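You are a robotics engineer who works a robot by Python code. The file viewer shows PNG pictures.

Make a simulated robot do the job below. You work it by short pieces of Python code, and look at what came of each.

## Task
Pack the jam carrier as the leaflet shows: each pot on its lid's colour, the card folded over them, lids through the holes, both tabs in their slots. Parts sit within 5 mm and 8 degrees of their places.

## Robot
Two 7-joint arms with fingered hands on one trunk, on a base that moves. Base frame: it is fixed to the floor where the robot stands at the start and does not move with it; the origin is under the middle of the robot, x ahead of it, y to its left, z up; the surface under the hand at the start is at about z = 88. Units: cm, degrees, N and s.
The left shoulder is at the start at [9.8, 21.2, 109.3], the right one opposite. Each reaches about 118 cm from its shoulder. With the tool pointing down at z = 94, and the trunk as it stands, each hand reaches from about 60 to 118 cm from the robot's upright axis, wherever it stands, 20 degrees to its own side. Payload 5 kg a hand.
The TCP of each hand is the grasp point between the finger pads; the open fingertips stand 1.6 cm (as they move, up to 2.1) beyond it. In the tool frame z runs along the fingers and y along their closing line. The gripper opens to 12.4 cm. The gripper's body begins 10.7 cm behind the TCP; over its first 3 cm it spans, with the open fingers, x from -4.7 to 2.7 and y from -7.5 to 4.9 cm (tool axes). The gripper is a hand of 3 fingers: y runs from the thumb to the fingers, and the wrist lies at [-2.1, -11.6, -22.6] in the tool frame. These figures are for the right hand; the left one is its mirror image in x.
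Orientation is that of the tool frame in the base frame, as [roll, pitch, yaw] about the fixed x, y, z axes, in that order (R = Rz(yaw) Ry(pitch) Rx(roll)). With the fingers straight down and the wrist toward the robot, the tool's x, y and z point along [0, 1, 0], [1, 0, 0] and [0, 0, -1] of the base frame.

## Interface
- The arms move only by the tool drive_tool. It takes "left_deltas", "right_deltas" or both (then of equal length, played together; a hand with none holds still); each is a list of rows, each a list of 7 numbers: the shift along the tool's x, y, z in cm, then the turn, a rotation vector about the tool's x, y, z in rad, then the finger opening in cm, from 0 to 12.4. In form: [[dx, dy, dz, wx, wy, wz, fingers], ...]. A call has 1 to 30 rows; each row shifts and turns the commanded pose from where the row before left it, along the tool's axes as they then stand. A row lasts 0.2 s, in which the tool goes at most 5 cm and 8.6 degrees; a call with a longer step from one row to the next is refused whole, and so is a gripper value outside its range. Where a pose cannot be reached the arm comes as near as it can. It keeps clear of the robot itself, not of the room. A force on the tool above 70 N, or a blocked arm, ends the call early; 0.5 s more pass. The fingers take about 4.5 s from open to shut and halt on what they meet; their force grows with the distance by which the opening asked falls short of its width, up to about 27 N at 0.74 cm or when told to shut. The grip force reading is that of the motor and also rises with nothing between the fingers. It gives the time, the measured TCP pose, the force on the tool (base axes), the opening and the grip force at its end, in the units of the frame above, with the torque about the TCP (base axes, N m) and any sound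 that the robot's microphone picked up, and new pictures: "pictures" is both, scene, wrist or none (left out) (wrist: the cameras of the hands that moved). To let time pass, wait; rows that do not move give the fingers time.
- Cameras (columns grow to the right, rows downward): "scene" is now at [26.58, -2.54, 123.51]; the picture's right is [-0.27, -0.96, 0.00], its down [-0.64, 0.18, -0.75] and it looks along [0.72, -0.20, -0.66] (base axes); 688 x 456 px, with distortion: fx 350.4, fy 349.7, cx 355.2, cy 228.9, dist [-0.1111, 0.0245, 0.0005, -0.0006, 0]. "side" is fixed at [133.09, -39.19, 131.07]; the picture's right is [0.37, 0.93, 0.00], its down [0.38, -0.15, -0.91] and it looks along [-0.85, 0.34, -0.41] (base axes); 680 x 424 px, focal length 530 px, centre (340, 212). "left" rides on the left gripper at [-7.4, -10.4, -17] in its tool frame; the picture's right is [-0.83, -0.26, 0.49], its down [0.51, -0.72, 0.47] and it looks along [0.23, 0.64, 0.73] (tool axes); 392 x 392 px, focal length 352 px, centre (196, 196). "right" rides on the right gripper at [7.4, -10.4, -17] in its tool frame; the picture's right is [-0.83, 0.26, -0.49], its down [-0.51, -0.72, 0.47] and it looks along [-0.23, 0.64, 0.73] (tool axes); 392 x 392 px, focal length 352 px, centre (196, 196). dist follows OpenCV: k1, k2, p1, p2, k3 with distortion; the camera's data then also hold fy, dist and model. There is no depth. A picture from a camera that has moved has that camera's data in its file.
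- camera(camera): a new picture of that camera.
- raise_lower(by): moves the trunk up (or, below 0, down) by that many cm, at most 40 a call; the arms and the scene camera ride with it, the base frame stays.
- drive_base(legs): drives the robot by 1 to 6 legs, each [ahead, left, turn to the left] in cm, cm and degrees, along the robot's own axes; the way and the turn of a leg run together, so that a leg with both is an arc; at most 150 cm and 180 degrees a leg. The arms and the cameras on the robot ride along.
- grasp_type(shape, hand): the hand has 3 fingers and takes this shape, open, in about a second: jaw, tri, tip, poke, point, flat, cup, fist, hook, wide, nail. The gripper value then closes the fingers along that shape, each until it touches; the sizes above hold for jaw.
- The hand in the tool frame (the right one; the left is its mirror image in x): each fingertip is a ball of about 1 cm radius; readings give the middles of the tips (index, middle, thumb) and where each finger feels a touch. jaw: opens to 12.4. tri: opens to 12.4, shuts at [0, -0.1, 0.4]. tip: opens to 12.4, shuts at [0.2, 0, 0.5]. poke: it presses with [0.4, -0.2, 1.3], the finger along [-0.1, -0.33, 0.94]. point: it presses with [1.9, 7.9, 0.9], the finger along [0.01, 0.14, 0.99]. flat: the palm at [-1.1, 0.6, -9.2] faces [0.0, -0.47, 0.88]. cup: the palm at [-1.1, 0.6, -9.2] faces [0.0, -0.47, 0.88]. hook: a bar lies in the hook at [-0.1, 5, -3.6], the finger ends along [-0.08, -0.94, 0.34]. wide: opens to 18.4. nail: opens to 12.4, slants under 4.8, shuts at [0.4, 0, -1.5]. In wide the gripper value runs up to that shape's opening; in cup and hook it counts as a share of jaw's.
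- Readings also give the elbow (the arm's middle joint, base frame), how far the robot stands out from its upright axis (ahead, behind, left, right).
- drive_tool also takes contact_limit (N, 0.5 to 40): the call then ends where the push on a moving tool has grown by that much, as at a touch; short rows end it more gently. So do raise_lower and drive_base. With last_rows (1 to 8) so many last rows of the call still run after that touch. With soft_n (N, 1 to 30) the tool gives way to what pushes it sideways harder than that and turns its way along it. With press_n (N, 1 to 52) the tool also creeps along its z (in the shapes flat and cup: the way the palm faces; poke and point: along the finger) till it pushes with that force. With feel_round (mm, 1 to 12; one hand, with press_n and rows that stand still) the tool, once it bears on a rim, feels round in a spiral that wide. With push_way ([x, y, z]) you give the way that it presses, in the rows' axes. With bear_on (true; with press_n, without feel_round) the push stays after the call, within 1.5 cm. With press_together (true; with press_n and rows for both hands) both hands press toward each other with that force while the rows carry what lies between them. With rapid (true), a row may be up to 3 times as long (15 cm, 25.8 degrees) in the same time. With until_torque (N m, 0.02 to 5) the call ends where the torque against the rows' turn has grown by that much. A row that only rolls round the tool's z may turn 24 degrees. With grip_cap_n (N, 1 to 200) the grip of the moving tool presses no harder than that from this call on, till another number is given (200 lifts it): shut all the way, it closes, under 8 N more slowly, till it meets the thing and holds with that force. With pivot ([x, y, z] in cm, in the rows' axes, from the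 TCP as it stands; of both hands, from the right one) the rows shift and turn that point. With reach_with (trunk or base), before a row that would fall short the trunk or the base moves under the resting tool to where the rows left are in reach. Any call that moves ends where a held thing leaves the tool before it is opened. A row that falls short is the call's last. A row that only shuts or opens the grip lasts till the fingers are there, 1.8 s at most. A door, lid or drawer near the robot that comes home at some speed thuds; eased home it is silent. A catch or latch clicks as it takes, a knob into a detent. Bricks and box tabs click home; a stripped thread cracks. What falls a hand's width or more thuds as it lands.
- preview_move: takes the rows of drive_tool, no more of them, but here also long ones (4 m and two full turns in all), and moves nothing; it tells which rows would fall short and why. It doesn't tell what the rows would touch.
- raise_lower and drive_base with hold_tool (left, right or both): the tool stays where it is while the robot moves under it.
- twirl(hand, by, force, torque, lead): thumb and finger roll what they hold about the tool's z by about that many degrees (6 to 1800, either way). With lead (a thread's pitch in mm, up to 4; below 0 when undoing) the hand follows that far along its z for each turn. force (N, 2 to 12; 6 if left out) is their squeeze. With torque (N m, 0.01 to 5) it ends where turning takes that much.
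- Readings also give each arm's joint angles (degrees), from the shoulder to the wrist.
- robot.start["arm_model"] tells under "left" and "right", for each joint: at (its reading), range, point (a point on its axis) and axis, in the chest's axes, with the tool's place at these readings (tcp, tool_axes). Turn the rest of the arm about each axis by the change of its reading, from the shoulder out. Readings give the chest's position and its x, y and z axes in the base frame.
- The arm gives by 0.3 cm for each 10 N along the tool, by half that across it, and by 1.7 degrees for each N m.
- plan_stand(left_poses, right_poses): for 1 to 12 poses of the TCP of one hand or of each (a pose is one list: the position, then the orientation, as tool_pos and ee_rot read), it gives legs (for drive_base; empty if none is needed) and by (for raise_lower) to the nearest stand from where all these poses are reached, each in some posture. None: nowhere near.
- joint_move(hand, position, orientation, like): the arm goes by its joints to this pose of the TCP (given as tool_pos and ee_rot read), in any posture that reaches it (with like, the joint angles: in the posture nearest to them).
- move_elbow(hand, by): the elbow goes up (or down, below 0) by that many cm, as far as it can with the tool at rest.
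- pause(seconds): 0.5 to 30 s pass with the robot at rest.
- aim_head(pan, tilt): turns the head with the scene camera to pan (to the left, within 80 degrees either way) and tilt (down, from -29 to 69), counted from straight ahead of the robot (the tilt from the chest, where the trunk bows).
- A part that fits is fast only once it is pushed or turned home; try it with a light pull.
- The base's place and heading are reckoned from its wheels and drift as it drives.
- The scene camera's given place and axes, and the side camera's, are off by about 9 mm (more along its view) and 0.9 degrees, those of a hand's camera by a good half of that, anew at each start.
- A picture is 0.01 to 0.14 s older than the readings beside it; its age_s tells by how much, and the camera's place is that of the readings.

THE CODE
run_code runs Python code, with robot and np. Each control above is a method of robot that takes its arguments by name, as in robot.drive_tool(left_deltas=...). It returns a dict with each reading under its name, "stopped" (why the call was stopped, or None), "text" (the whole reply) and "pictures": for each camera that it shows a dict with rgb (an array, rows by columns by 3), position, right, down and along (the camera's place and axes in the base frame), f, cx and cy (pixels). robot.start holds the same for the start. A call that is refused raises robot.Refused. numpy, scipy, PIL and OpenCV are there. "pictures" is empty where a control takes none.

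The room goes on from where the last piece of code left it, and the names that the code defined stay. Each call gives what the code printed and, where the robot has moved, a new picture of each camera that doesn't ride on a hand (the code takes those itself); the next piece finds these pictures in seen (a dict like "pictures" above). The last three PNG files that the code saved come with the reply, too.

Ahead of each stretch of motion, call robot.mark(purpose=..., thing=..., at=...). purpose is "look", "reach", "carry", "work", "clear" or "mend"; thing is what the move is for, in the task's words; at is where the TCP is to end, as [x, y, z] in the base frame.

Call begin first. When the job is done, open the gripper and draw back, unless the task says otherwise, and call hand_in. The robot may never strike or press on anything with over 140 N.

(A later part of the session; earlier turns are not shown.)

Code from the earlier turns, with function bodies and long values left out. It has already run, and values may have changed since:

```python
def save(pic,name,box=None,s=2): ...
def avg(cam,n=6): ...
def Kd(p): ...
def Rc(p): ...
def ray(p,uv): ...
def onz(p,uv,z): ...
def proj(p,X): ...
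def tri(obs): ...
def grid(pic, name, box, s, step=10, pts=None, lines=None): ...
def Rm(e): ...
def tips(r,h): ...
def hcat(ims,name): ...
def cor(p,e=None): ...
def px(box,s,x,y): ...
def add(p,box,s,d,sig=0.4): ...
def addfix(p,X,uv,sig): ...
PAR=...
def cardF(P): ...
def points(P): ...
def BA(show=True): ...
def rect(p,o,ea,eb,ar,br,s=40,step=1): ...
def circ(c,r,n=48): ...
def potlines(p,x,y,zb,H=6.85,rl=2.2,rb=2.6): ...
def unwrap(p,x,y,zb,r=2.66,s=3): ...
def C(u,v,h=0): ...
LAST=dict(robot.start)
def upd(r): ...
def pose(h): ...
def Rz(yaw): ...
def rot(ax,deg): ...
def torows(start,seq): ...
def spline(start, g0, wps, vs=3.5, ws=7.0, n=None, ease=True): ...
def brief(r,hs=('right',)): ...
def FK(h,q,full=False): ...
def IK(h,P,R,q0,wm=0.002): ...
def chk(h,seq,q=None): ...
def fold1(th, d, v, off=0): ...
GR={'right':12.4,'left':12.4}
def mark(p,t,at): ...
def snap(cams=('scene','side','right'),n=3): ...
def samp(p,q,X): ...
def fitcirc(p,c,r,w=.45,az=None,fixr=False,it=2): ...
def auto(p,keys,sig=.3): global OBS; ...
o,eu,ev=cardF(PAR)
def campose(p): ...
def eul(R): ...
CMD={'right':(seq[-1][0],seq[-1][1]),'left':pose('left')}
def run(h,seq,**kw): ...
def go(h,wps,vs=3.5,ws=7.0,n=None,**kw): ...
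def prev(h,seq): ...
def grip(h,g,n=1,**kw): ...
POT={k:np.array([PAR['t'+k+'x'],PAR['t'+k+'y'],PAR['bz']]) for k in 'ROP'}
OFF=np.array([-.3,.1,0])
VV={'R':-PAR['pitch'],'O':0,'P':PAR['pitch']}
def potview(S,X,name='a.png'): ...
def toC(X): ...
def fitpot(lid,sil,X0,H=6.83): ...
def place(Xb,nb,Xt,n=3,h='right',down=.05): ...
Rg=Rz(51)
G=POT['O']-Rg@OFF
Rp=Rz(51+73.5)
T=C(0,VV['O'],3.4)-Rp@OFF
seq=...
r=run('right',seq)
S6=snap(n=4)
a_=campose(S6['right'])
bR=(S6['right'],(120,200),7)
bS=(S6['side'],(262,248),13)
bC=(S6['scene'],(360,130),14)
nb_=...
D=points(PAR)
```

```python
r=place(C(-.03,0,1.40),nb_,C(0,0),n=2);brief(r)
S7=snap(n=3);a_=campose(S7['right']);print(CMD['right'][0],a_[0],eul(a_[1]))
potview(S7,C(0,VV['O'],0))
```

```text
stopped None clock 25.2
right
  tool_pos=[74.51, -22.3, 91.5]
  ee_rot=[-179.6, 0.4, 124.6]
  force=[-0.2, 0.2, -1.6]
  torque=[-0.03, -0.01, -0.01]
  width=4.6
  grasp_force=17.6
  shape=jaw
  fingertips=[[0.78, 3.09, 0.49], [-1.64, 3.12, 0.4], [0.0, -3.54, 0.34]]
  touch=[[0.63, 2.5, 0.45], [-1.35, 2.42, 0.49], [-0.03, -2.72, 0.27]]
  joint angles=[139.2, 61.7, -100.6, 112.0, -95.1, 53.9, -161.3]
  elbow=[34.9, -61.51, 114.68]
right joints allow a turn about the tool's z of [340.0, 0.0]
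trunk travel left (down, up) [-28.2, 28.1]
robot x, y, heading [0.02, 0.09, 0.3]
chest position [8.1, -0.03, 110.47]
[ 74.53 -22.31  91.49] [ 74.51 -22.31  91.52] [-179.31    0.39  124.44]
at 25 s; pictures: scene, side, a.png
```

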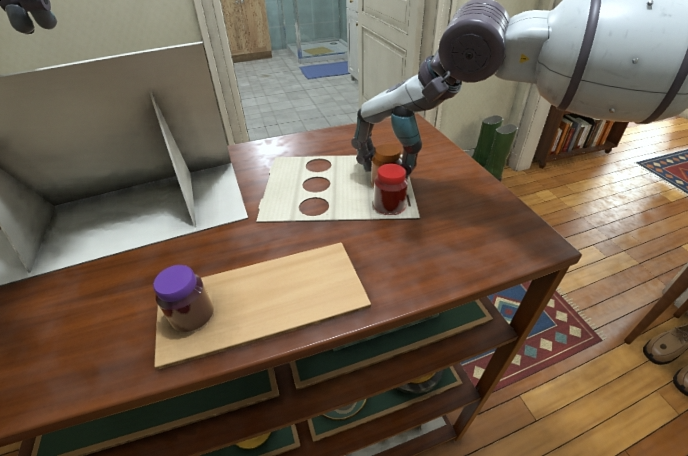

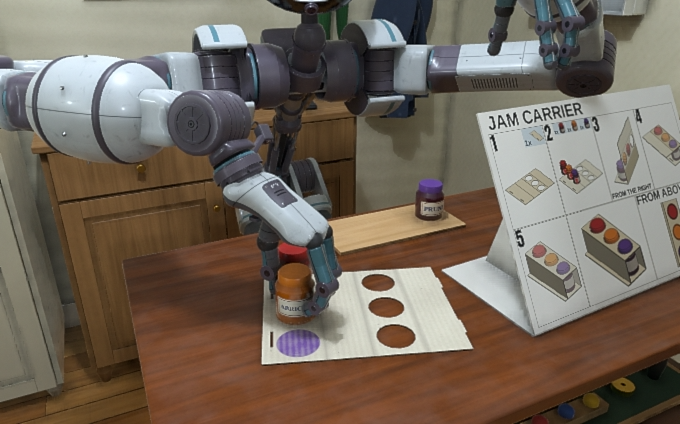

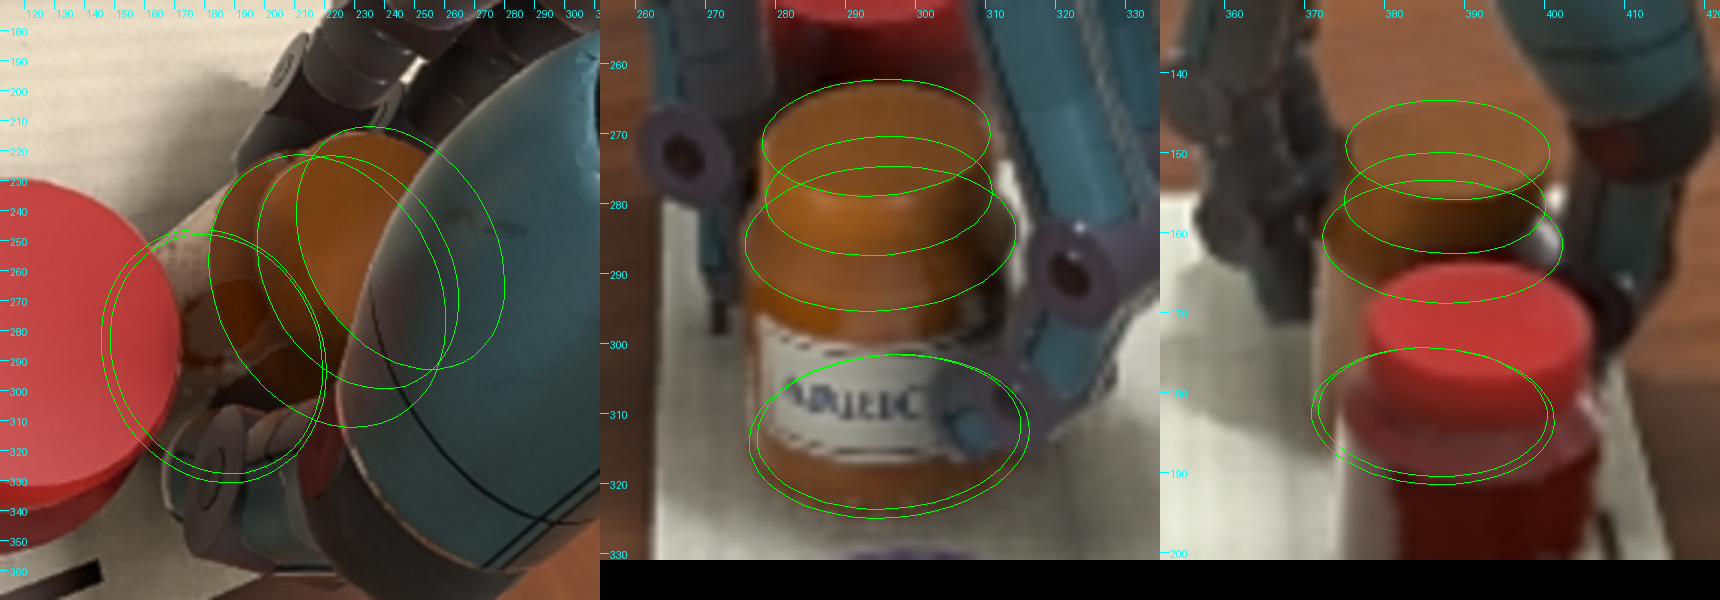

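```python
p,R=CMD['right'];r=run('right',[(p-[0,0,.13],R,0)]);print(r['right_force'])
p,R=CMD['right'];mark('clear','orange pot',p+[0,0,6])
r=grip('right',6.6);print(r['right_fingertips'],r.get('right_touch'))
Rg=Rz(132);G=POT['P']-Rg@OFF
mark('reach','purple pot',G+[0,0,3.4])
seq=spline(CMD['right'],6.6,[(p+[0,0,6.5],R,6.6),(G+[3,-5,12],Rz(131),7.2),(G+[0,0,9.5],Rg,7.2)],vs=2.8)
t=prev('right',seq);print(len(seq),t)
print([toC(s[0]).round(1).tolist() for s in seq[:6]])
if t.startswith('every'):
    r=run('right',seq);brief(r)
S8=snap();a_=campose(S8['right']);print(CMD['right'][0],a_[0],eul(a_[1]))
for c in ('side',):
    for k in 'RO': f_=fitcirc(S8[c],C(0,VV[k],6.75),2.1,w=.35);print(c,'lid',toC(f_[0]),f_[1:3])
p=S8['right'];L=potlines(p,*POT['P'])
hcat([grid(p,None,(0,0,392,392),2,20,lines=L),grid(S8['side'],None,(258,232,325,335),7,lines=potlines(S8['side'],*C(0,0),H=6.75,rl=2.12))],'b.png')
```

```text
[-0.1, -0.3, 1.5]
[[0.95, 4.14, 0.49], [-1.63, 4.18, 0.4], [0.01, -4.36, 0.29]] None
19 every row is in reach
right fingertips at the last pose, as now bent (base frame): [[56.6, 14.2, 97.7], [58.3, 12.3, 97.8], [50.9, 7.7, 97.9]]
[[0.2, -0.3, 4.2], [0.2, -0.3, 6.5], [0.2, -0.3, 9.1], [0.3, -0.4, 9.8], [0.9, -1.1, 10.3], [2.0, -2.3, 10.7]]
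stopped None clock 31.4
right
  tool_pos=[54.04, 10.67, 98.06]
  ee_rot=[179.8, 0.1, 131.8]
  force=[0.2, 0.3, 0.5]
  torque=[-0.01, 0.0, -0.03]
  width=7.0
  grasp_force=0.1
  shape=jaw
  fingertips=[[0.95, 4.51, 0.42], [-1.48, 4.44, 0.39], [0.0, -4.62, 0.32]]
  joint angles=[148.8, 30.8, -95.9, 131.1, -105.2, 63.6, -113.4]
  elbow=[49.23, -42.61, 125.75]
right joints allow a turn about the tool's z of [130.0, -40.0]
trunk travel left (down, up) [-28.2, 28.1]
robot x, y, heading [0.02, 0.09, 0.3]
chest position [8.1, -0.03, 110.51]
[54.16 10.64 98.22] [54.07 10.69 98.14] [-179.92   -0.01  131.59]
side lid [ 0.03 -6.69  6.75] (np.float64(2.1332871560920705), 0.6438356164383562)
side lid [ 0.01 -0.    6.75] (np.float64(2.1471807817602175), 0.7671232876712328)
at 31 s; pictures: scene, side, b.png
```

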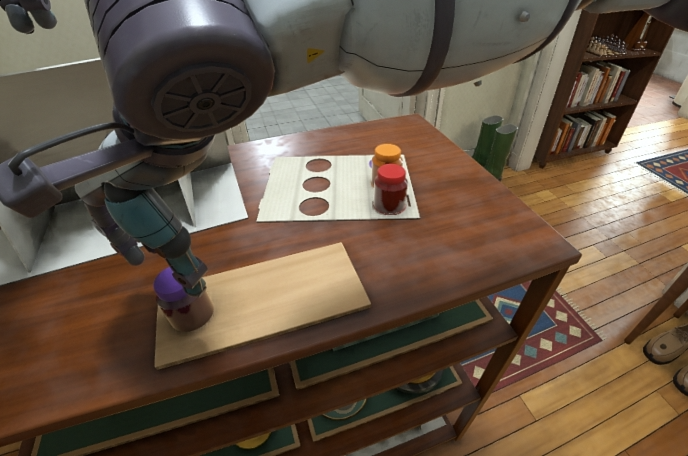

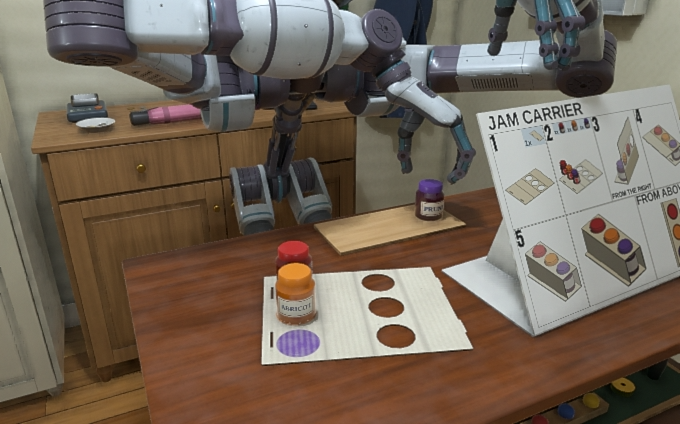

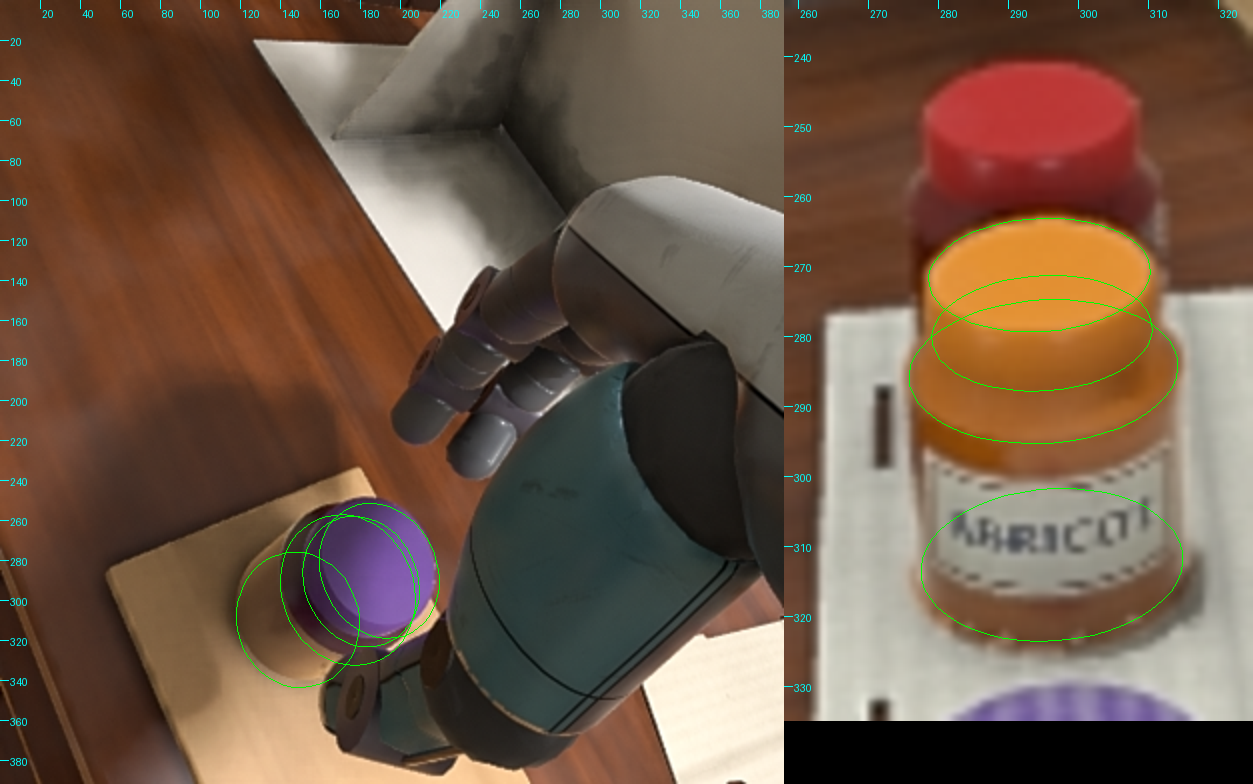

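```python
f_=fitcirc(S8['right'],POT['P']+[0,0,6.83],2.1);print(f_,POT['P'])
dP=np.r_[(f_[0]-POT['P'])[:2],0]*.6;G=POT['P']+dP-Rg@OFF
r=go('right',[(G+[0,0,3.4],Rg,7.2)],vs=2);print(r['stopped'],r['right_force'])
assert not r['stopped']
r=grip('right',0,grip_cap_n=18);brief(r)
assert r['right_width']>4 and r['right_grasp_force']>8
Rp=Rz(132-9.5);T=C(0,VV['P'],3.15)-Rp@OFF
mark('carry','purple pot',T)
seq=spline(CMD['right'],0,[(G+[0.5,-1,7],Rg,0),(np.array([66,-7,98.]),Rz(126),0),(T+[1,6,8],Rz(120),0),(T+[0,0,5.5]+.6*ev,Rp,0),(T+[0,0,1.2],Rp,0)],vs=2.8)
t=prev('right',seq);print(len(seq),t)
assert t.startswith('every')
r=run('right',seq);brief(r)
S9=snap(n=4);a_=campose(S9['right']);print(CMD['right'][0],a_[0],eul(a_[1]))
potview(S9,C(0,VV['P'],1.2))
grid(S9['side'],'b.png',(262,272,330,362),11);
```

```text
(array([54.57, 10.76, 95.55]), np.float64(2.111616507245853), 0.7123287671232876, array([190.36, 279.4 ])) [54.44 10.49 88.72]
None [-0.5, 0.3, -1.2]
stopped None clock 34.9
right
  tool_pos=[54.16, 10.99, 92.01]
  ee_rot=[179.7, 0.1, 131.9]
  force=[0.1, -0.3, -0.3]
  mean force=[0.03, 0.24, 0.26]
  torque=[0.0, -0.04, 0.02]
  width=4.53
  grasp_force=18.2
  shape=jaw
  fingertips=[[0.86, 3.13, 0.5], [-1.58, 3.21, 0.48], [0.01, -3.5, 0.34]]
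  touch=[[0.67, 2.42, 0.48], [-1.31, 2.45, 0.48], [0.02, -2.61, 0.26]]
  joint angles=[144.0, 30.0, -99.8, 132.5, -114.1, 62.5, -109.6]
  elbow=[51.09, -42.12, 122.07]
right joints allow a turn about the tool's z of [130.0, -40.0]
trunk travel left (down, up) [-28.2, 28.1]
robot x, y, heading [0.02, 0.09, 0.3]
chest position [8.11, -0.02, 110.47]
22 every row is in reach
right fingertips at the last pose, as now bent (base frame): [[83.1, -21.7, 92.2], [84.4, -23.7, 92.2], [78.0, -25.9, 92.4]]
stopped None clock 39.8
right
  tool_pos=[80.89, -24.1, 92.67]
  ee_rot=[179.9, 0.3, 122.3]
  force=[-0.6, -0.3, -2.2]
  torque=[0.04, -0.01, 0.0]
  width=4.54
  grasp_force=18.4
  shape=jaw
  fingertips=[[0.93, 3.25, 0.57], [-1.64, 3.16, 0.35], [0.01, -3.5, 0.34]]
  touch=[[0.7, 2.52, 0.58], [-1.37, 2.42, 0.41], [0.0, -2.54, 0.27]]
  joint angles=[140.4, 57.7, -101.7, 101.9, -90.9, 52.7, -166.1]
  elbow=[37.52, -60.19, 115.51]
right joints allow a turn about the tool's z of [350.0, 0.0]
trunk travel left (down, up) [-28.2, 28.1]
robot x, y, heading [0.02, 0.09, 0.3]
chest position [8.08, 0.01, 110.32]
[ 80.87 -24.11  92.69] [ 80.92 -24.07  92.73] [-179.84    0.24  122.24]
at 40 s; pictures: scene, side, a.png, b.png
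```

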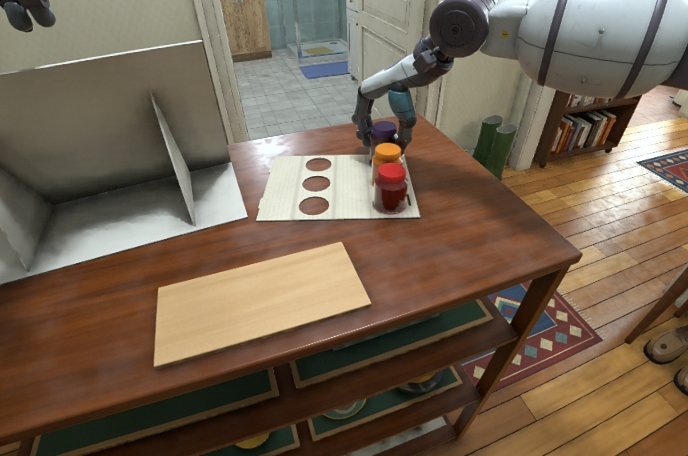

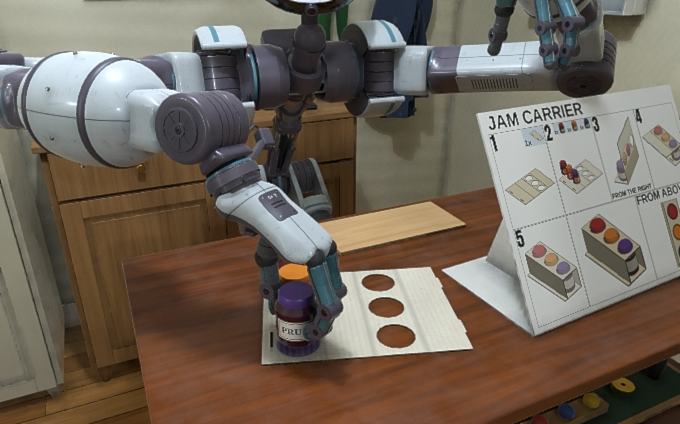

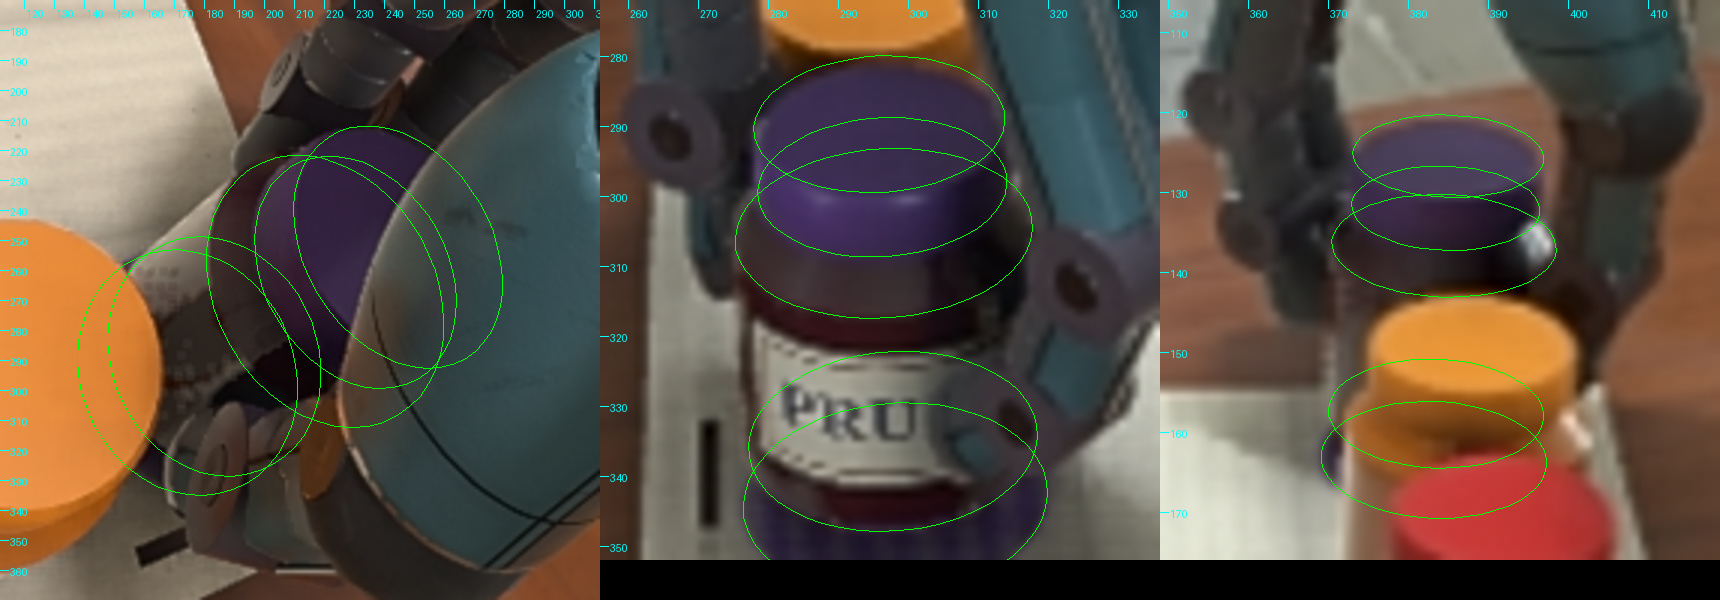

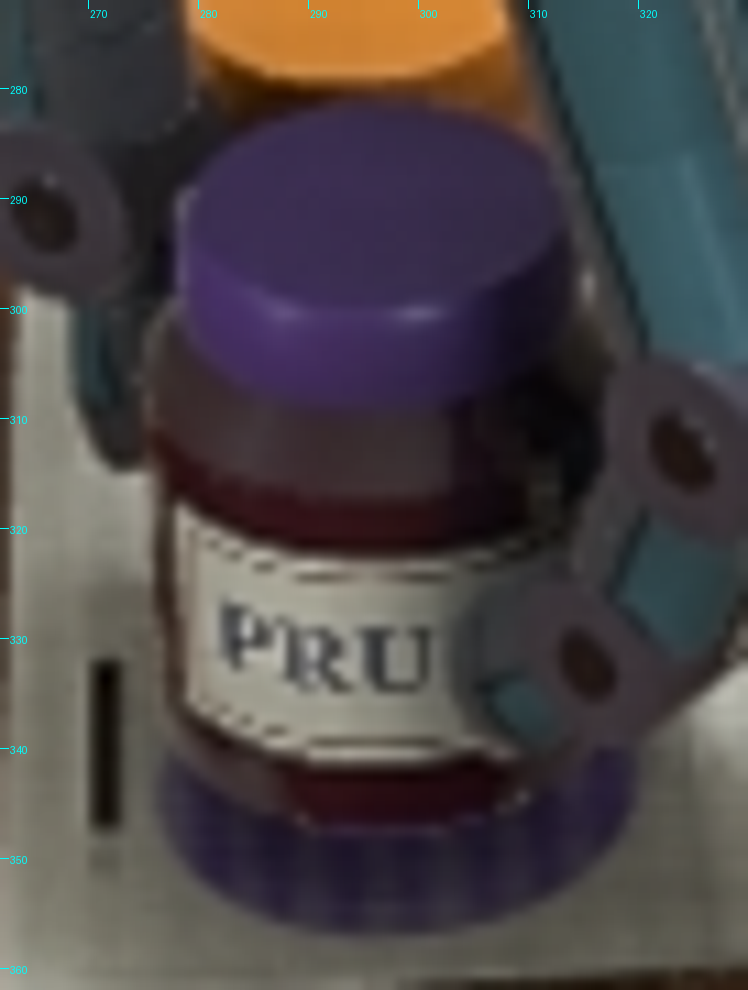

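```python
p,R=CMD['right'];p=p-.04*ev+.02*eu
r=run('right',[(p-[0,0,z],R,0) for z in(.5,.95,1.2,1.33)]);print(r['right_force'],r['right_tool_pos'])
p,R=CMD['right'];mark('clear','purple pot',C(9,4,10.5))
r=grip('right',6.6);print(r['right_fingertips'],r.get('right_touch'))
seq=spline(CMD['right'],6.6,[(p+[0,0,6.5],R,6.6),(C(9,4,10.5),Rz(98),8)],vs=2.8)
r=run('right',seq);brief(r)
S10=snap()
for c in ('side','scene'):
    for k in 'ROP': f_=fitcirc(S10[c],C(0,VV[k],6.75),2.1,w=.35);print(c,'lid',toC(f_[0]),f_[1:3])
hcat([grid(S10['right'],None,(0,0,392,392),2,20),grid(S10['side'],None,(258,232,335,365),6,lines=potlines(S10['side'],*C(0,VV['P']),H=6.75,rl=2.12))],'b.png')
```

```text
[0.1, 0.4, 1.6] [80.79, -24.07, 91.42]
[[0.84, 4.35, 0.39], [-1.57, 4.23, 0.47], [-0.07, -4.4, 0.28]] None
stopped None clock 44.1
right
  tool_pos=[81.04, -14.97, 98.64]
  ee_rot=[-179.9, 0.0, 98.0]
  force=[0.1, 0.3, -0.3]
  torque=[-0.01, 0.03, 0.0]
  width=7.82
  grasp_force=0.1
  shape=jaw
  fingertips=[[0.87, 4.93, 0.52], [-1.45, 4.96, 0.51], [0.08, -4.97, 0.35]]
  joint angles=[147.1, 46.9, -103.3, 105.7, -105.3, 65.6, -124.2]
  elbow=[43.17, -53.53, 121.44]
right joints allow a turn about the tool's z of [290.0, -30.0]
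trunk travel left (down, up) [-28.2, 28.1]
robot x, y, heading [0.02, 0.09, 0.3]
chest position [8.12, 0.09, 110.51]
side lid [ 0.03 -6.62  6.75] (np.float64(2.139605477542535), 0.6027397260273972)
side lid [ 0.01 -0.01  6.75] (np.float64(2.142866358077441), 0.8356164383561644)
side lid [0.   6.52 6.75] (np.float64(2.1276775184721424), 0.8493150684931506)
scene lid [-0.   -6.65  6.75] (np.float64(2.135622023719545), 0.6164383561643836)
scene lid [0.01 0.1  6.75] (np.float64(2.152950655459103), 0.6986301369863014)
scene lid [-0.04  6.66  6.75] (np.float64(2.1319224693232104), 0.7534246575342466)
at 44 s; pictures: scene, side, b.png
```

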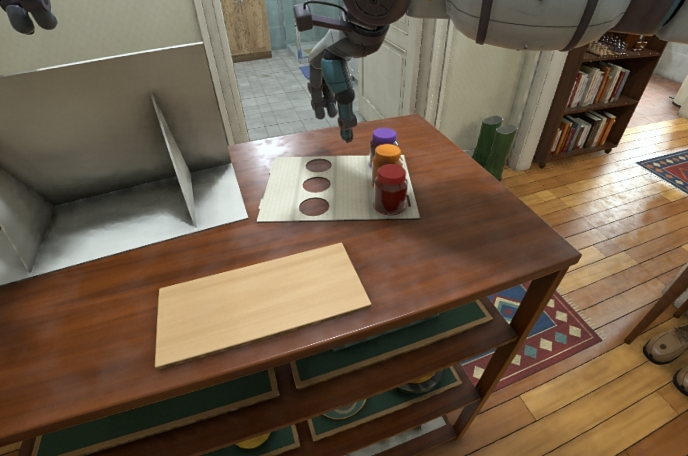

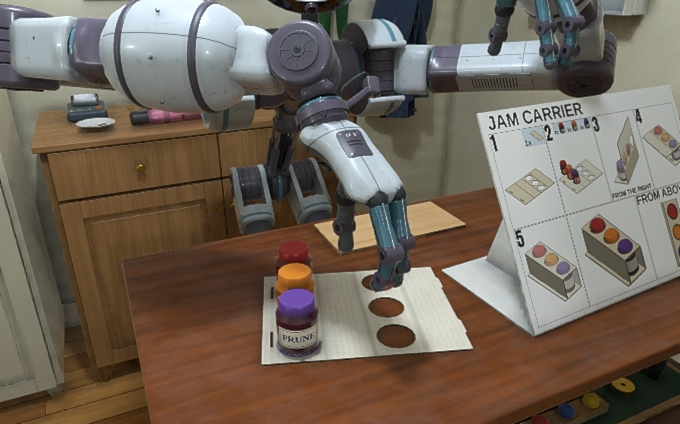

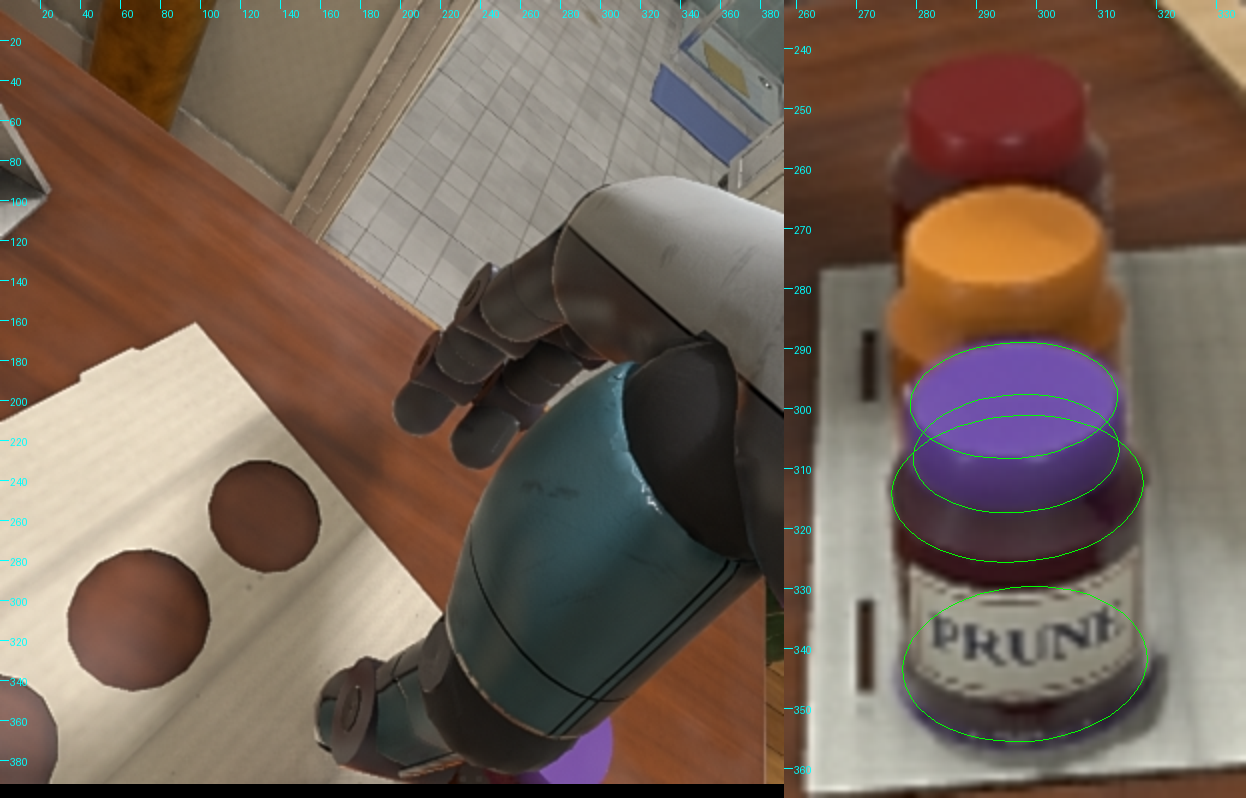

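```python
Rn=Rz(90+PAR['cyaw']);NP=np.array([.4,0,-1.5])
B=C(PAR['uh'],PAR['pitch']/2,0)
mark('reach','card',B+[0,0,.2]-Rn@NP)
r=upd(robot.grasp_type(shape='nail',hand='right'));GR['right']=12.4;brief(r)
seq=spline(CMD['right'],12.4,[(B+[0,0,4.0]-Rn@NP,Rn,2.8)],n=8)
seq=[(a,b,2.8) for a,b,c in seq]+[(seq[-1][0],seq[-1][1],2.8)]
t=prev('right',seq);print(t)
assert t.startswith('every')
r=run('right',seq);brief(r)
S11=snap();TTn=tips(LAST,'right');print(toC(TTn))
def handview(S,h='right',name='a.png',lines=None,ws=60,wc=50):
    T_=tips(LAST,h);X=T_.mean(0);ims=[grid(S[h],None,(0,0,392,392),1.8,20,pts=proj(cor(S[h]),T_))]
    for c,w in(('side',ws),('scene',wc)):
        u,v=proj(cor(S[c]),X)[0].astype(int)
        ims.append(grid(S[c],None,(u-w,v-int(w*1.2),u+w,v+int(w*1.2)),280/w,pts=proj(cor(S[c]),T_)))
    hcat(ims,name)
handview(S11)
```

```text
stopped None clock 45.0
right
  tool_pos=[81.03, -15.0, 98.67]
  ee_rot=[-179.9, 0.1, 98.2]
  force=[-0.2, 1.2, -0.7]
  torque=[0.0, 0.02, 0.02]
  width=11.1
  grasp_force=0.1
  shape=nail
  fingertips=[[-0.02, 6.97, 0.26], [-1.32, -0.38, -5.11], [0.09, -7.21, 0.19]]
  joint angles=[147.1, 47.0, -103.2, 105.7, -105.3, 65.5, -124.4]
  elbow=[42.51, -54.04, 121.47]
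trunk travel left (down, up) [-28.2, 28.1]
robot x, y, heading [0.02, 0.09, 0.3]
chest position [8.1, 0.06, 110.51]
every row is in reach
right fingertips at the last pose, as now bent (base frame): [[88.0, -13.4, 90.6], [80.5, -12.7, 96.5], [74.2, -9.6, 90.7]]
stopped None clock 47.8
right
  tool_pos=[81.19, -11.41, 90.96]
  ee_rot=[179.7, 0.0, 74.6]
  force=[0.5, 0.1, 0.6]
  torque=[0.01, -0.01, -0.02]
  width=2.89
  grasp_force=0.2
  shape=nail
  fingertips=[[0.49, 2.18, -1.47], [-1.27, -0.39, -5.78], [0.31, -2.52, -1.7]]
  joint angles=[143.3, 38.8, -107.4, 106.8, -116.5, 76.6, -91.6]
  elbow=[47.9, -48.77, 120.25]
right joints allow a turn about the tool's z of [300.0, -60.0]
trunk travel left (down, up) [-28.2, 28.1]
robot x, y, heading [0.02, 0.09, 0.3]
chest position [8.2, 0.08, 110.44]
[[12.95  5.39  4.1 ]
 [11.18  2.8   8.4 ]
 [12.76  0.69  4.31]]
at 48 s; pictures: scene, side, a.png
```

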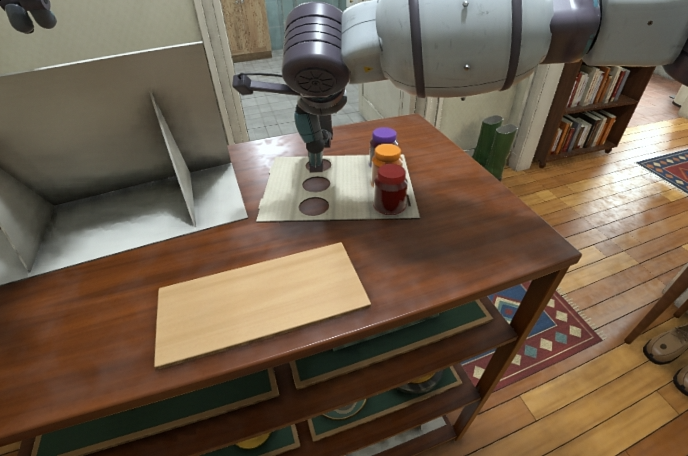

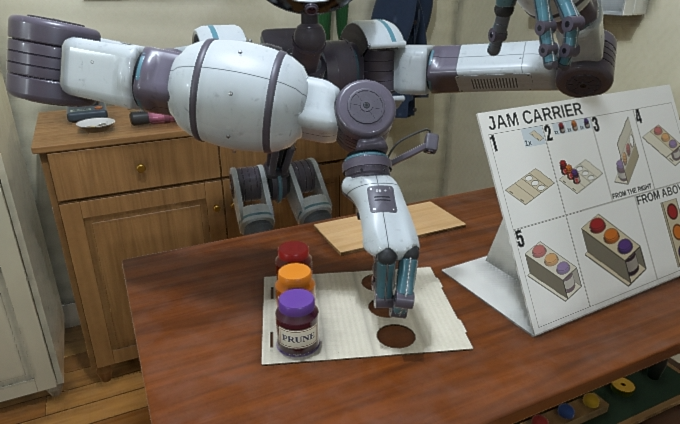

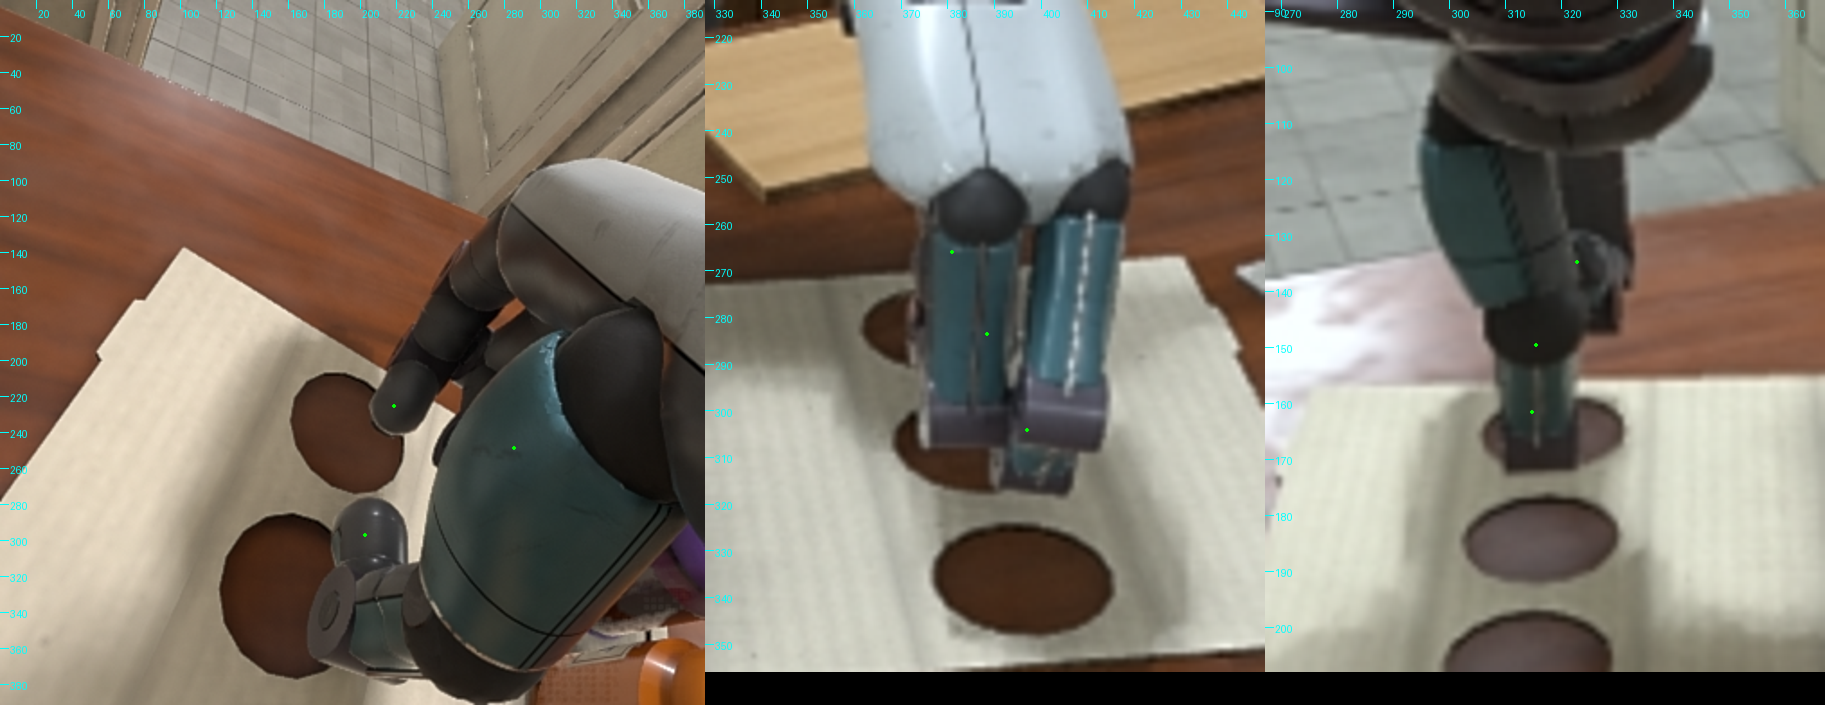

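```python
def onplane(p,uv,P0,n):
    q=cor(p);v=ray(q,uv);t=((P0-q['position'])@n)/(v@n);return q['position']+v*t[:,None]
hcat([grid(S11['right'],None,(150,180,260,385),4.5,pts=proj(cor(S11['right']),TTn)),grid(S11['side'],None,(370,280,420,330),12,pts=proj(cor(S11['side']),TTn)),grid(S11['scene'],None,(295,135,335,185),12,pts=proj(cor(S11['scene']),TTn))],'a.png')
for v in (4.4,5,5.6,6.2): print('index',toC(onplane(S11['side'],[(398.5,317.5)],C(0,v),ev)))
for v in (1.7,1,0.3,-.4): print('thumb',toC(onplane(S11['scene'],[(316,172)],C(0,v),ev)))
D=points(PAR)
for k in ('hO','hP'): f_=fitcirc(S11['right'],D[k],2.52);print(k,toC(f_[0]),f_[1:])
a_=campose(S11['right']);print(CMD['right'][0],a_[0],eul(a_[1]))
print('thumb joint',toC(onplane(S11['right'],[(184,335)],C(12.74+1.1,0),eu)))
```

```text
index [[13.49  4.4   1.26]]
index [[13.34  5.    1.7 ]]
index [[13.19  5.6   2.14]]
index [[13.05  6.2   2.58]]
thumb [[12.81  1.7   1.5 ]]
thumb [[12.73  1.    1.94]]
thumb [[12.65  0.3   2.39]]
thumb [[12.57 -0.4   2.83]]
hO [12.69 -0.06  0.  ] (np.float64(2.5181269068265024), 0.684931506849315, array([163.9 , 328.56]))
hP [12.68  6.5   0.  ] (np.float64(2.5244676340696164), 0.8904109589041096, array([194.58, 239.28]))
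[ 81.24 -11.54  90.84] [ 81.05 -11.44  91.04] [179.89  -0.04  74.41]
thumb joint [[13.84 -2.06  5.93]]
at 48 s; pictures: a.png
```

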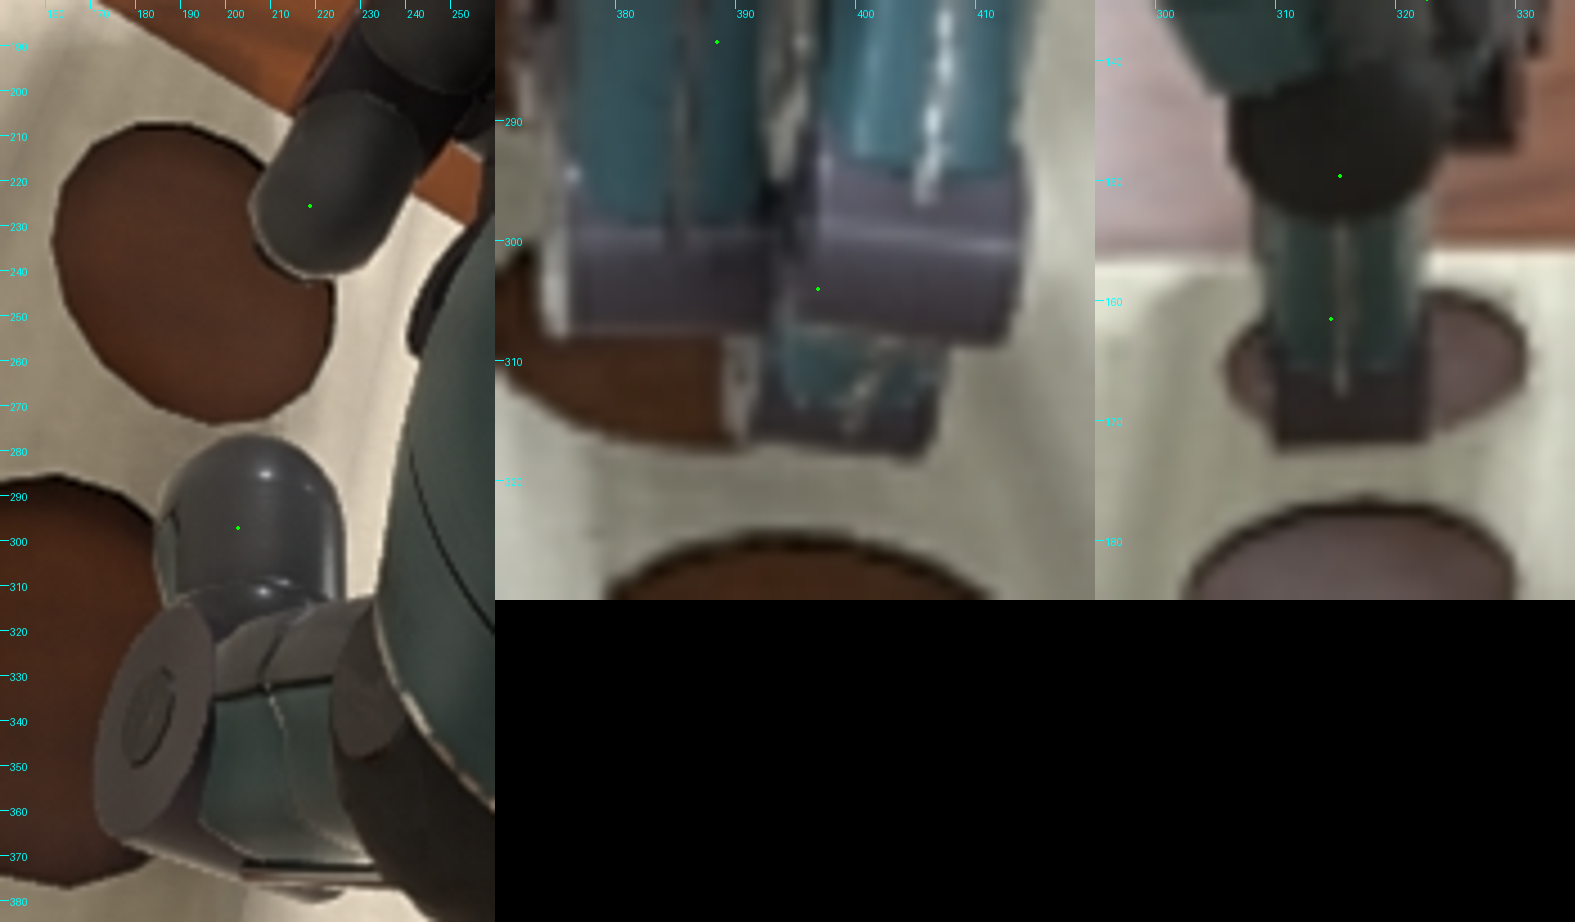

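```python
Tn=B+.17*ev-.4*eu+[0,0,.15]
r=run('right',spline(CMD['right'],2.8,[(Tn,Rn,2.8)],n=4));print(r['stopped'],r['right_force'],toC(r['right_tool_pos']))
mark('work','card',Tn-[0,0,.6])
r=grip('right',2.8,n=3,press_n=3);print(r['text'][r['text'].find('right_tool_pos'):]);print(r['stopped'],toC(tips(LAST,'right')))
S12=snap();handview(S12)
```

```text
None [-1.1, 0.1, 0.2] [12.14  3.43  0.24]
right_tool_pos: [81.29, -11.56, 88.04]
right_ee_rot: [179.7, 0.0, 74.6]
right_force: [-0.3, 0.2, 0.8]
right_mean force: [-0.04, -0.19, 0.17]
right_torque: [-0.01, 0.01, 0.0]
right_width: 2.83
right_grasp_force: 0.0
right_shape: nail
right_fingertips: [[0.5, 2.44, -1.42], [-1.32, -0.44, -5.64], [0.31, -2.52, -1.7]]
right_joint angles: [141.2, 38.8, -108.1, 106.8, -118.9, 75.4, -90.5]
right_elbow: [47.94, -48.62, 118.95]
right joints allow a turn about the tool's z of: [300.0, -60.0]
trunk travel left (down, up): [-28.2, 28.1]
robot x, y, heading: [0.02, 0.09, 0.3]
stands out: [89.1, 29.6, 62.9, 57.1]
chest position: [8.2, 0.1, 110.44]
chest axes: [[0.8107, 0.0, -0.5854], [0.0, 1.0, 0.0], [0.5854, 0.0, 0.8107]]
head pan, tilt: [-15.8, 41.6]
None [[12.84  5.78  1.13]
 [11.01  2.88  5.34]
 [12.64  0.82  1.39]]
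at 50 s; pictures: scene, side, a.png
```

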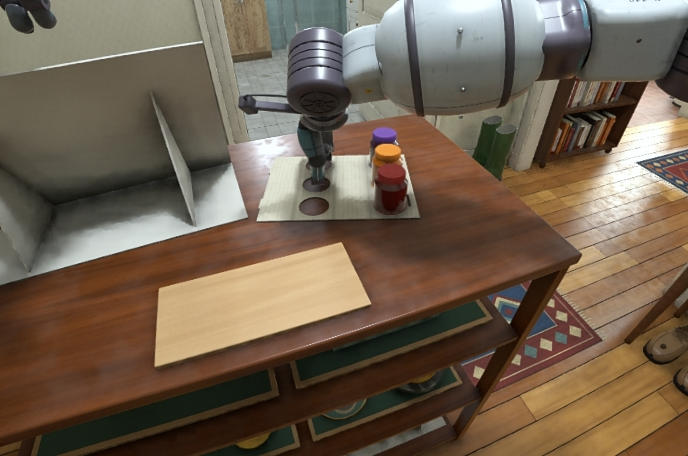

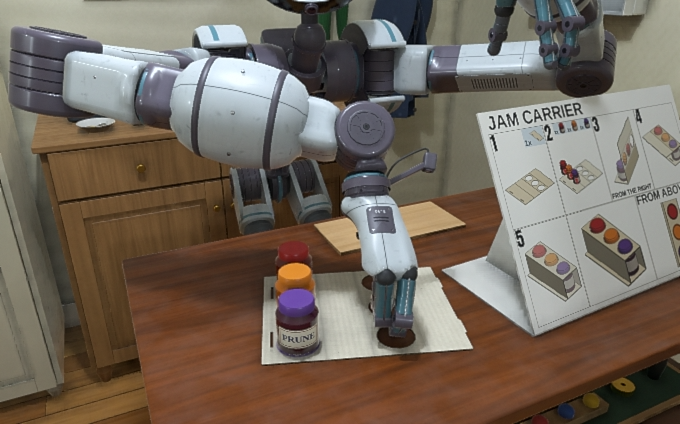

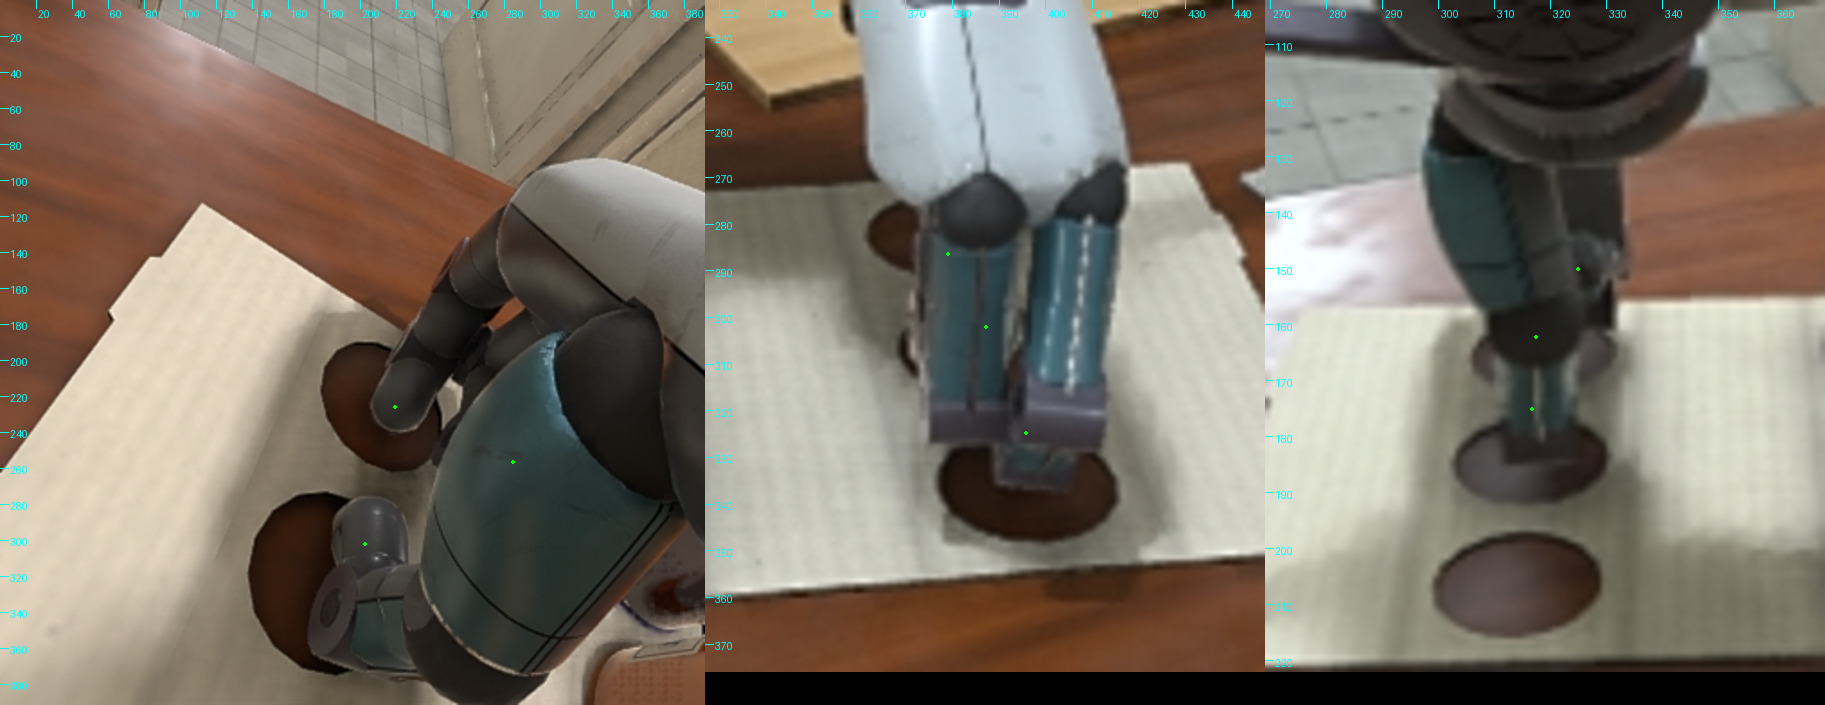

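```python
r=grip('right',2.8,n=5,press_n=3);brief(r);print(toC(tips(LAST,'right')))
```

```text
stopped None clock 51.2
right
  tool_pos=[81.4, -11.6, 87.47]
  ee_rot=[179.7, 0.0, 74.6]
  force=[0.3, -0.2, -0.3]
  mean force=[0.12, 0.49, -0.06]
  torque=[0.02, 0.0, 0.0]
  width=2.84
  grasp_force=0.1
  shape=nail
  fingertips=[[0.5, 2.44, -1.42], [-1.32, -0.44, -5.64], [0.31, -2.52, -1.7]]
  touch=[[0.98, 1.78, -0.51], None, None]
  joint angles=[140.7, 38.7, -108.3, 106.8, -119.5, 75.2, -90.1]
  elbow=[48.37, -48.18, 118.29]
right joints allow a turn about the tool's z of [300.0, -60.0]
trunk travel left (down, up) [-28.2, 28.1]
robot x, y, heading [0.02, 0.09, 0.3]
chest position [8.19, 0.1, 110.44]
[[12.83  5.9   0.56]
 [11.    3.    4.77]
 [12.63  0.94  0.82]]
at 51 s; pictures: scene, side
```

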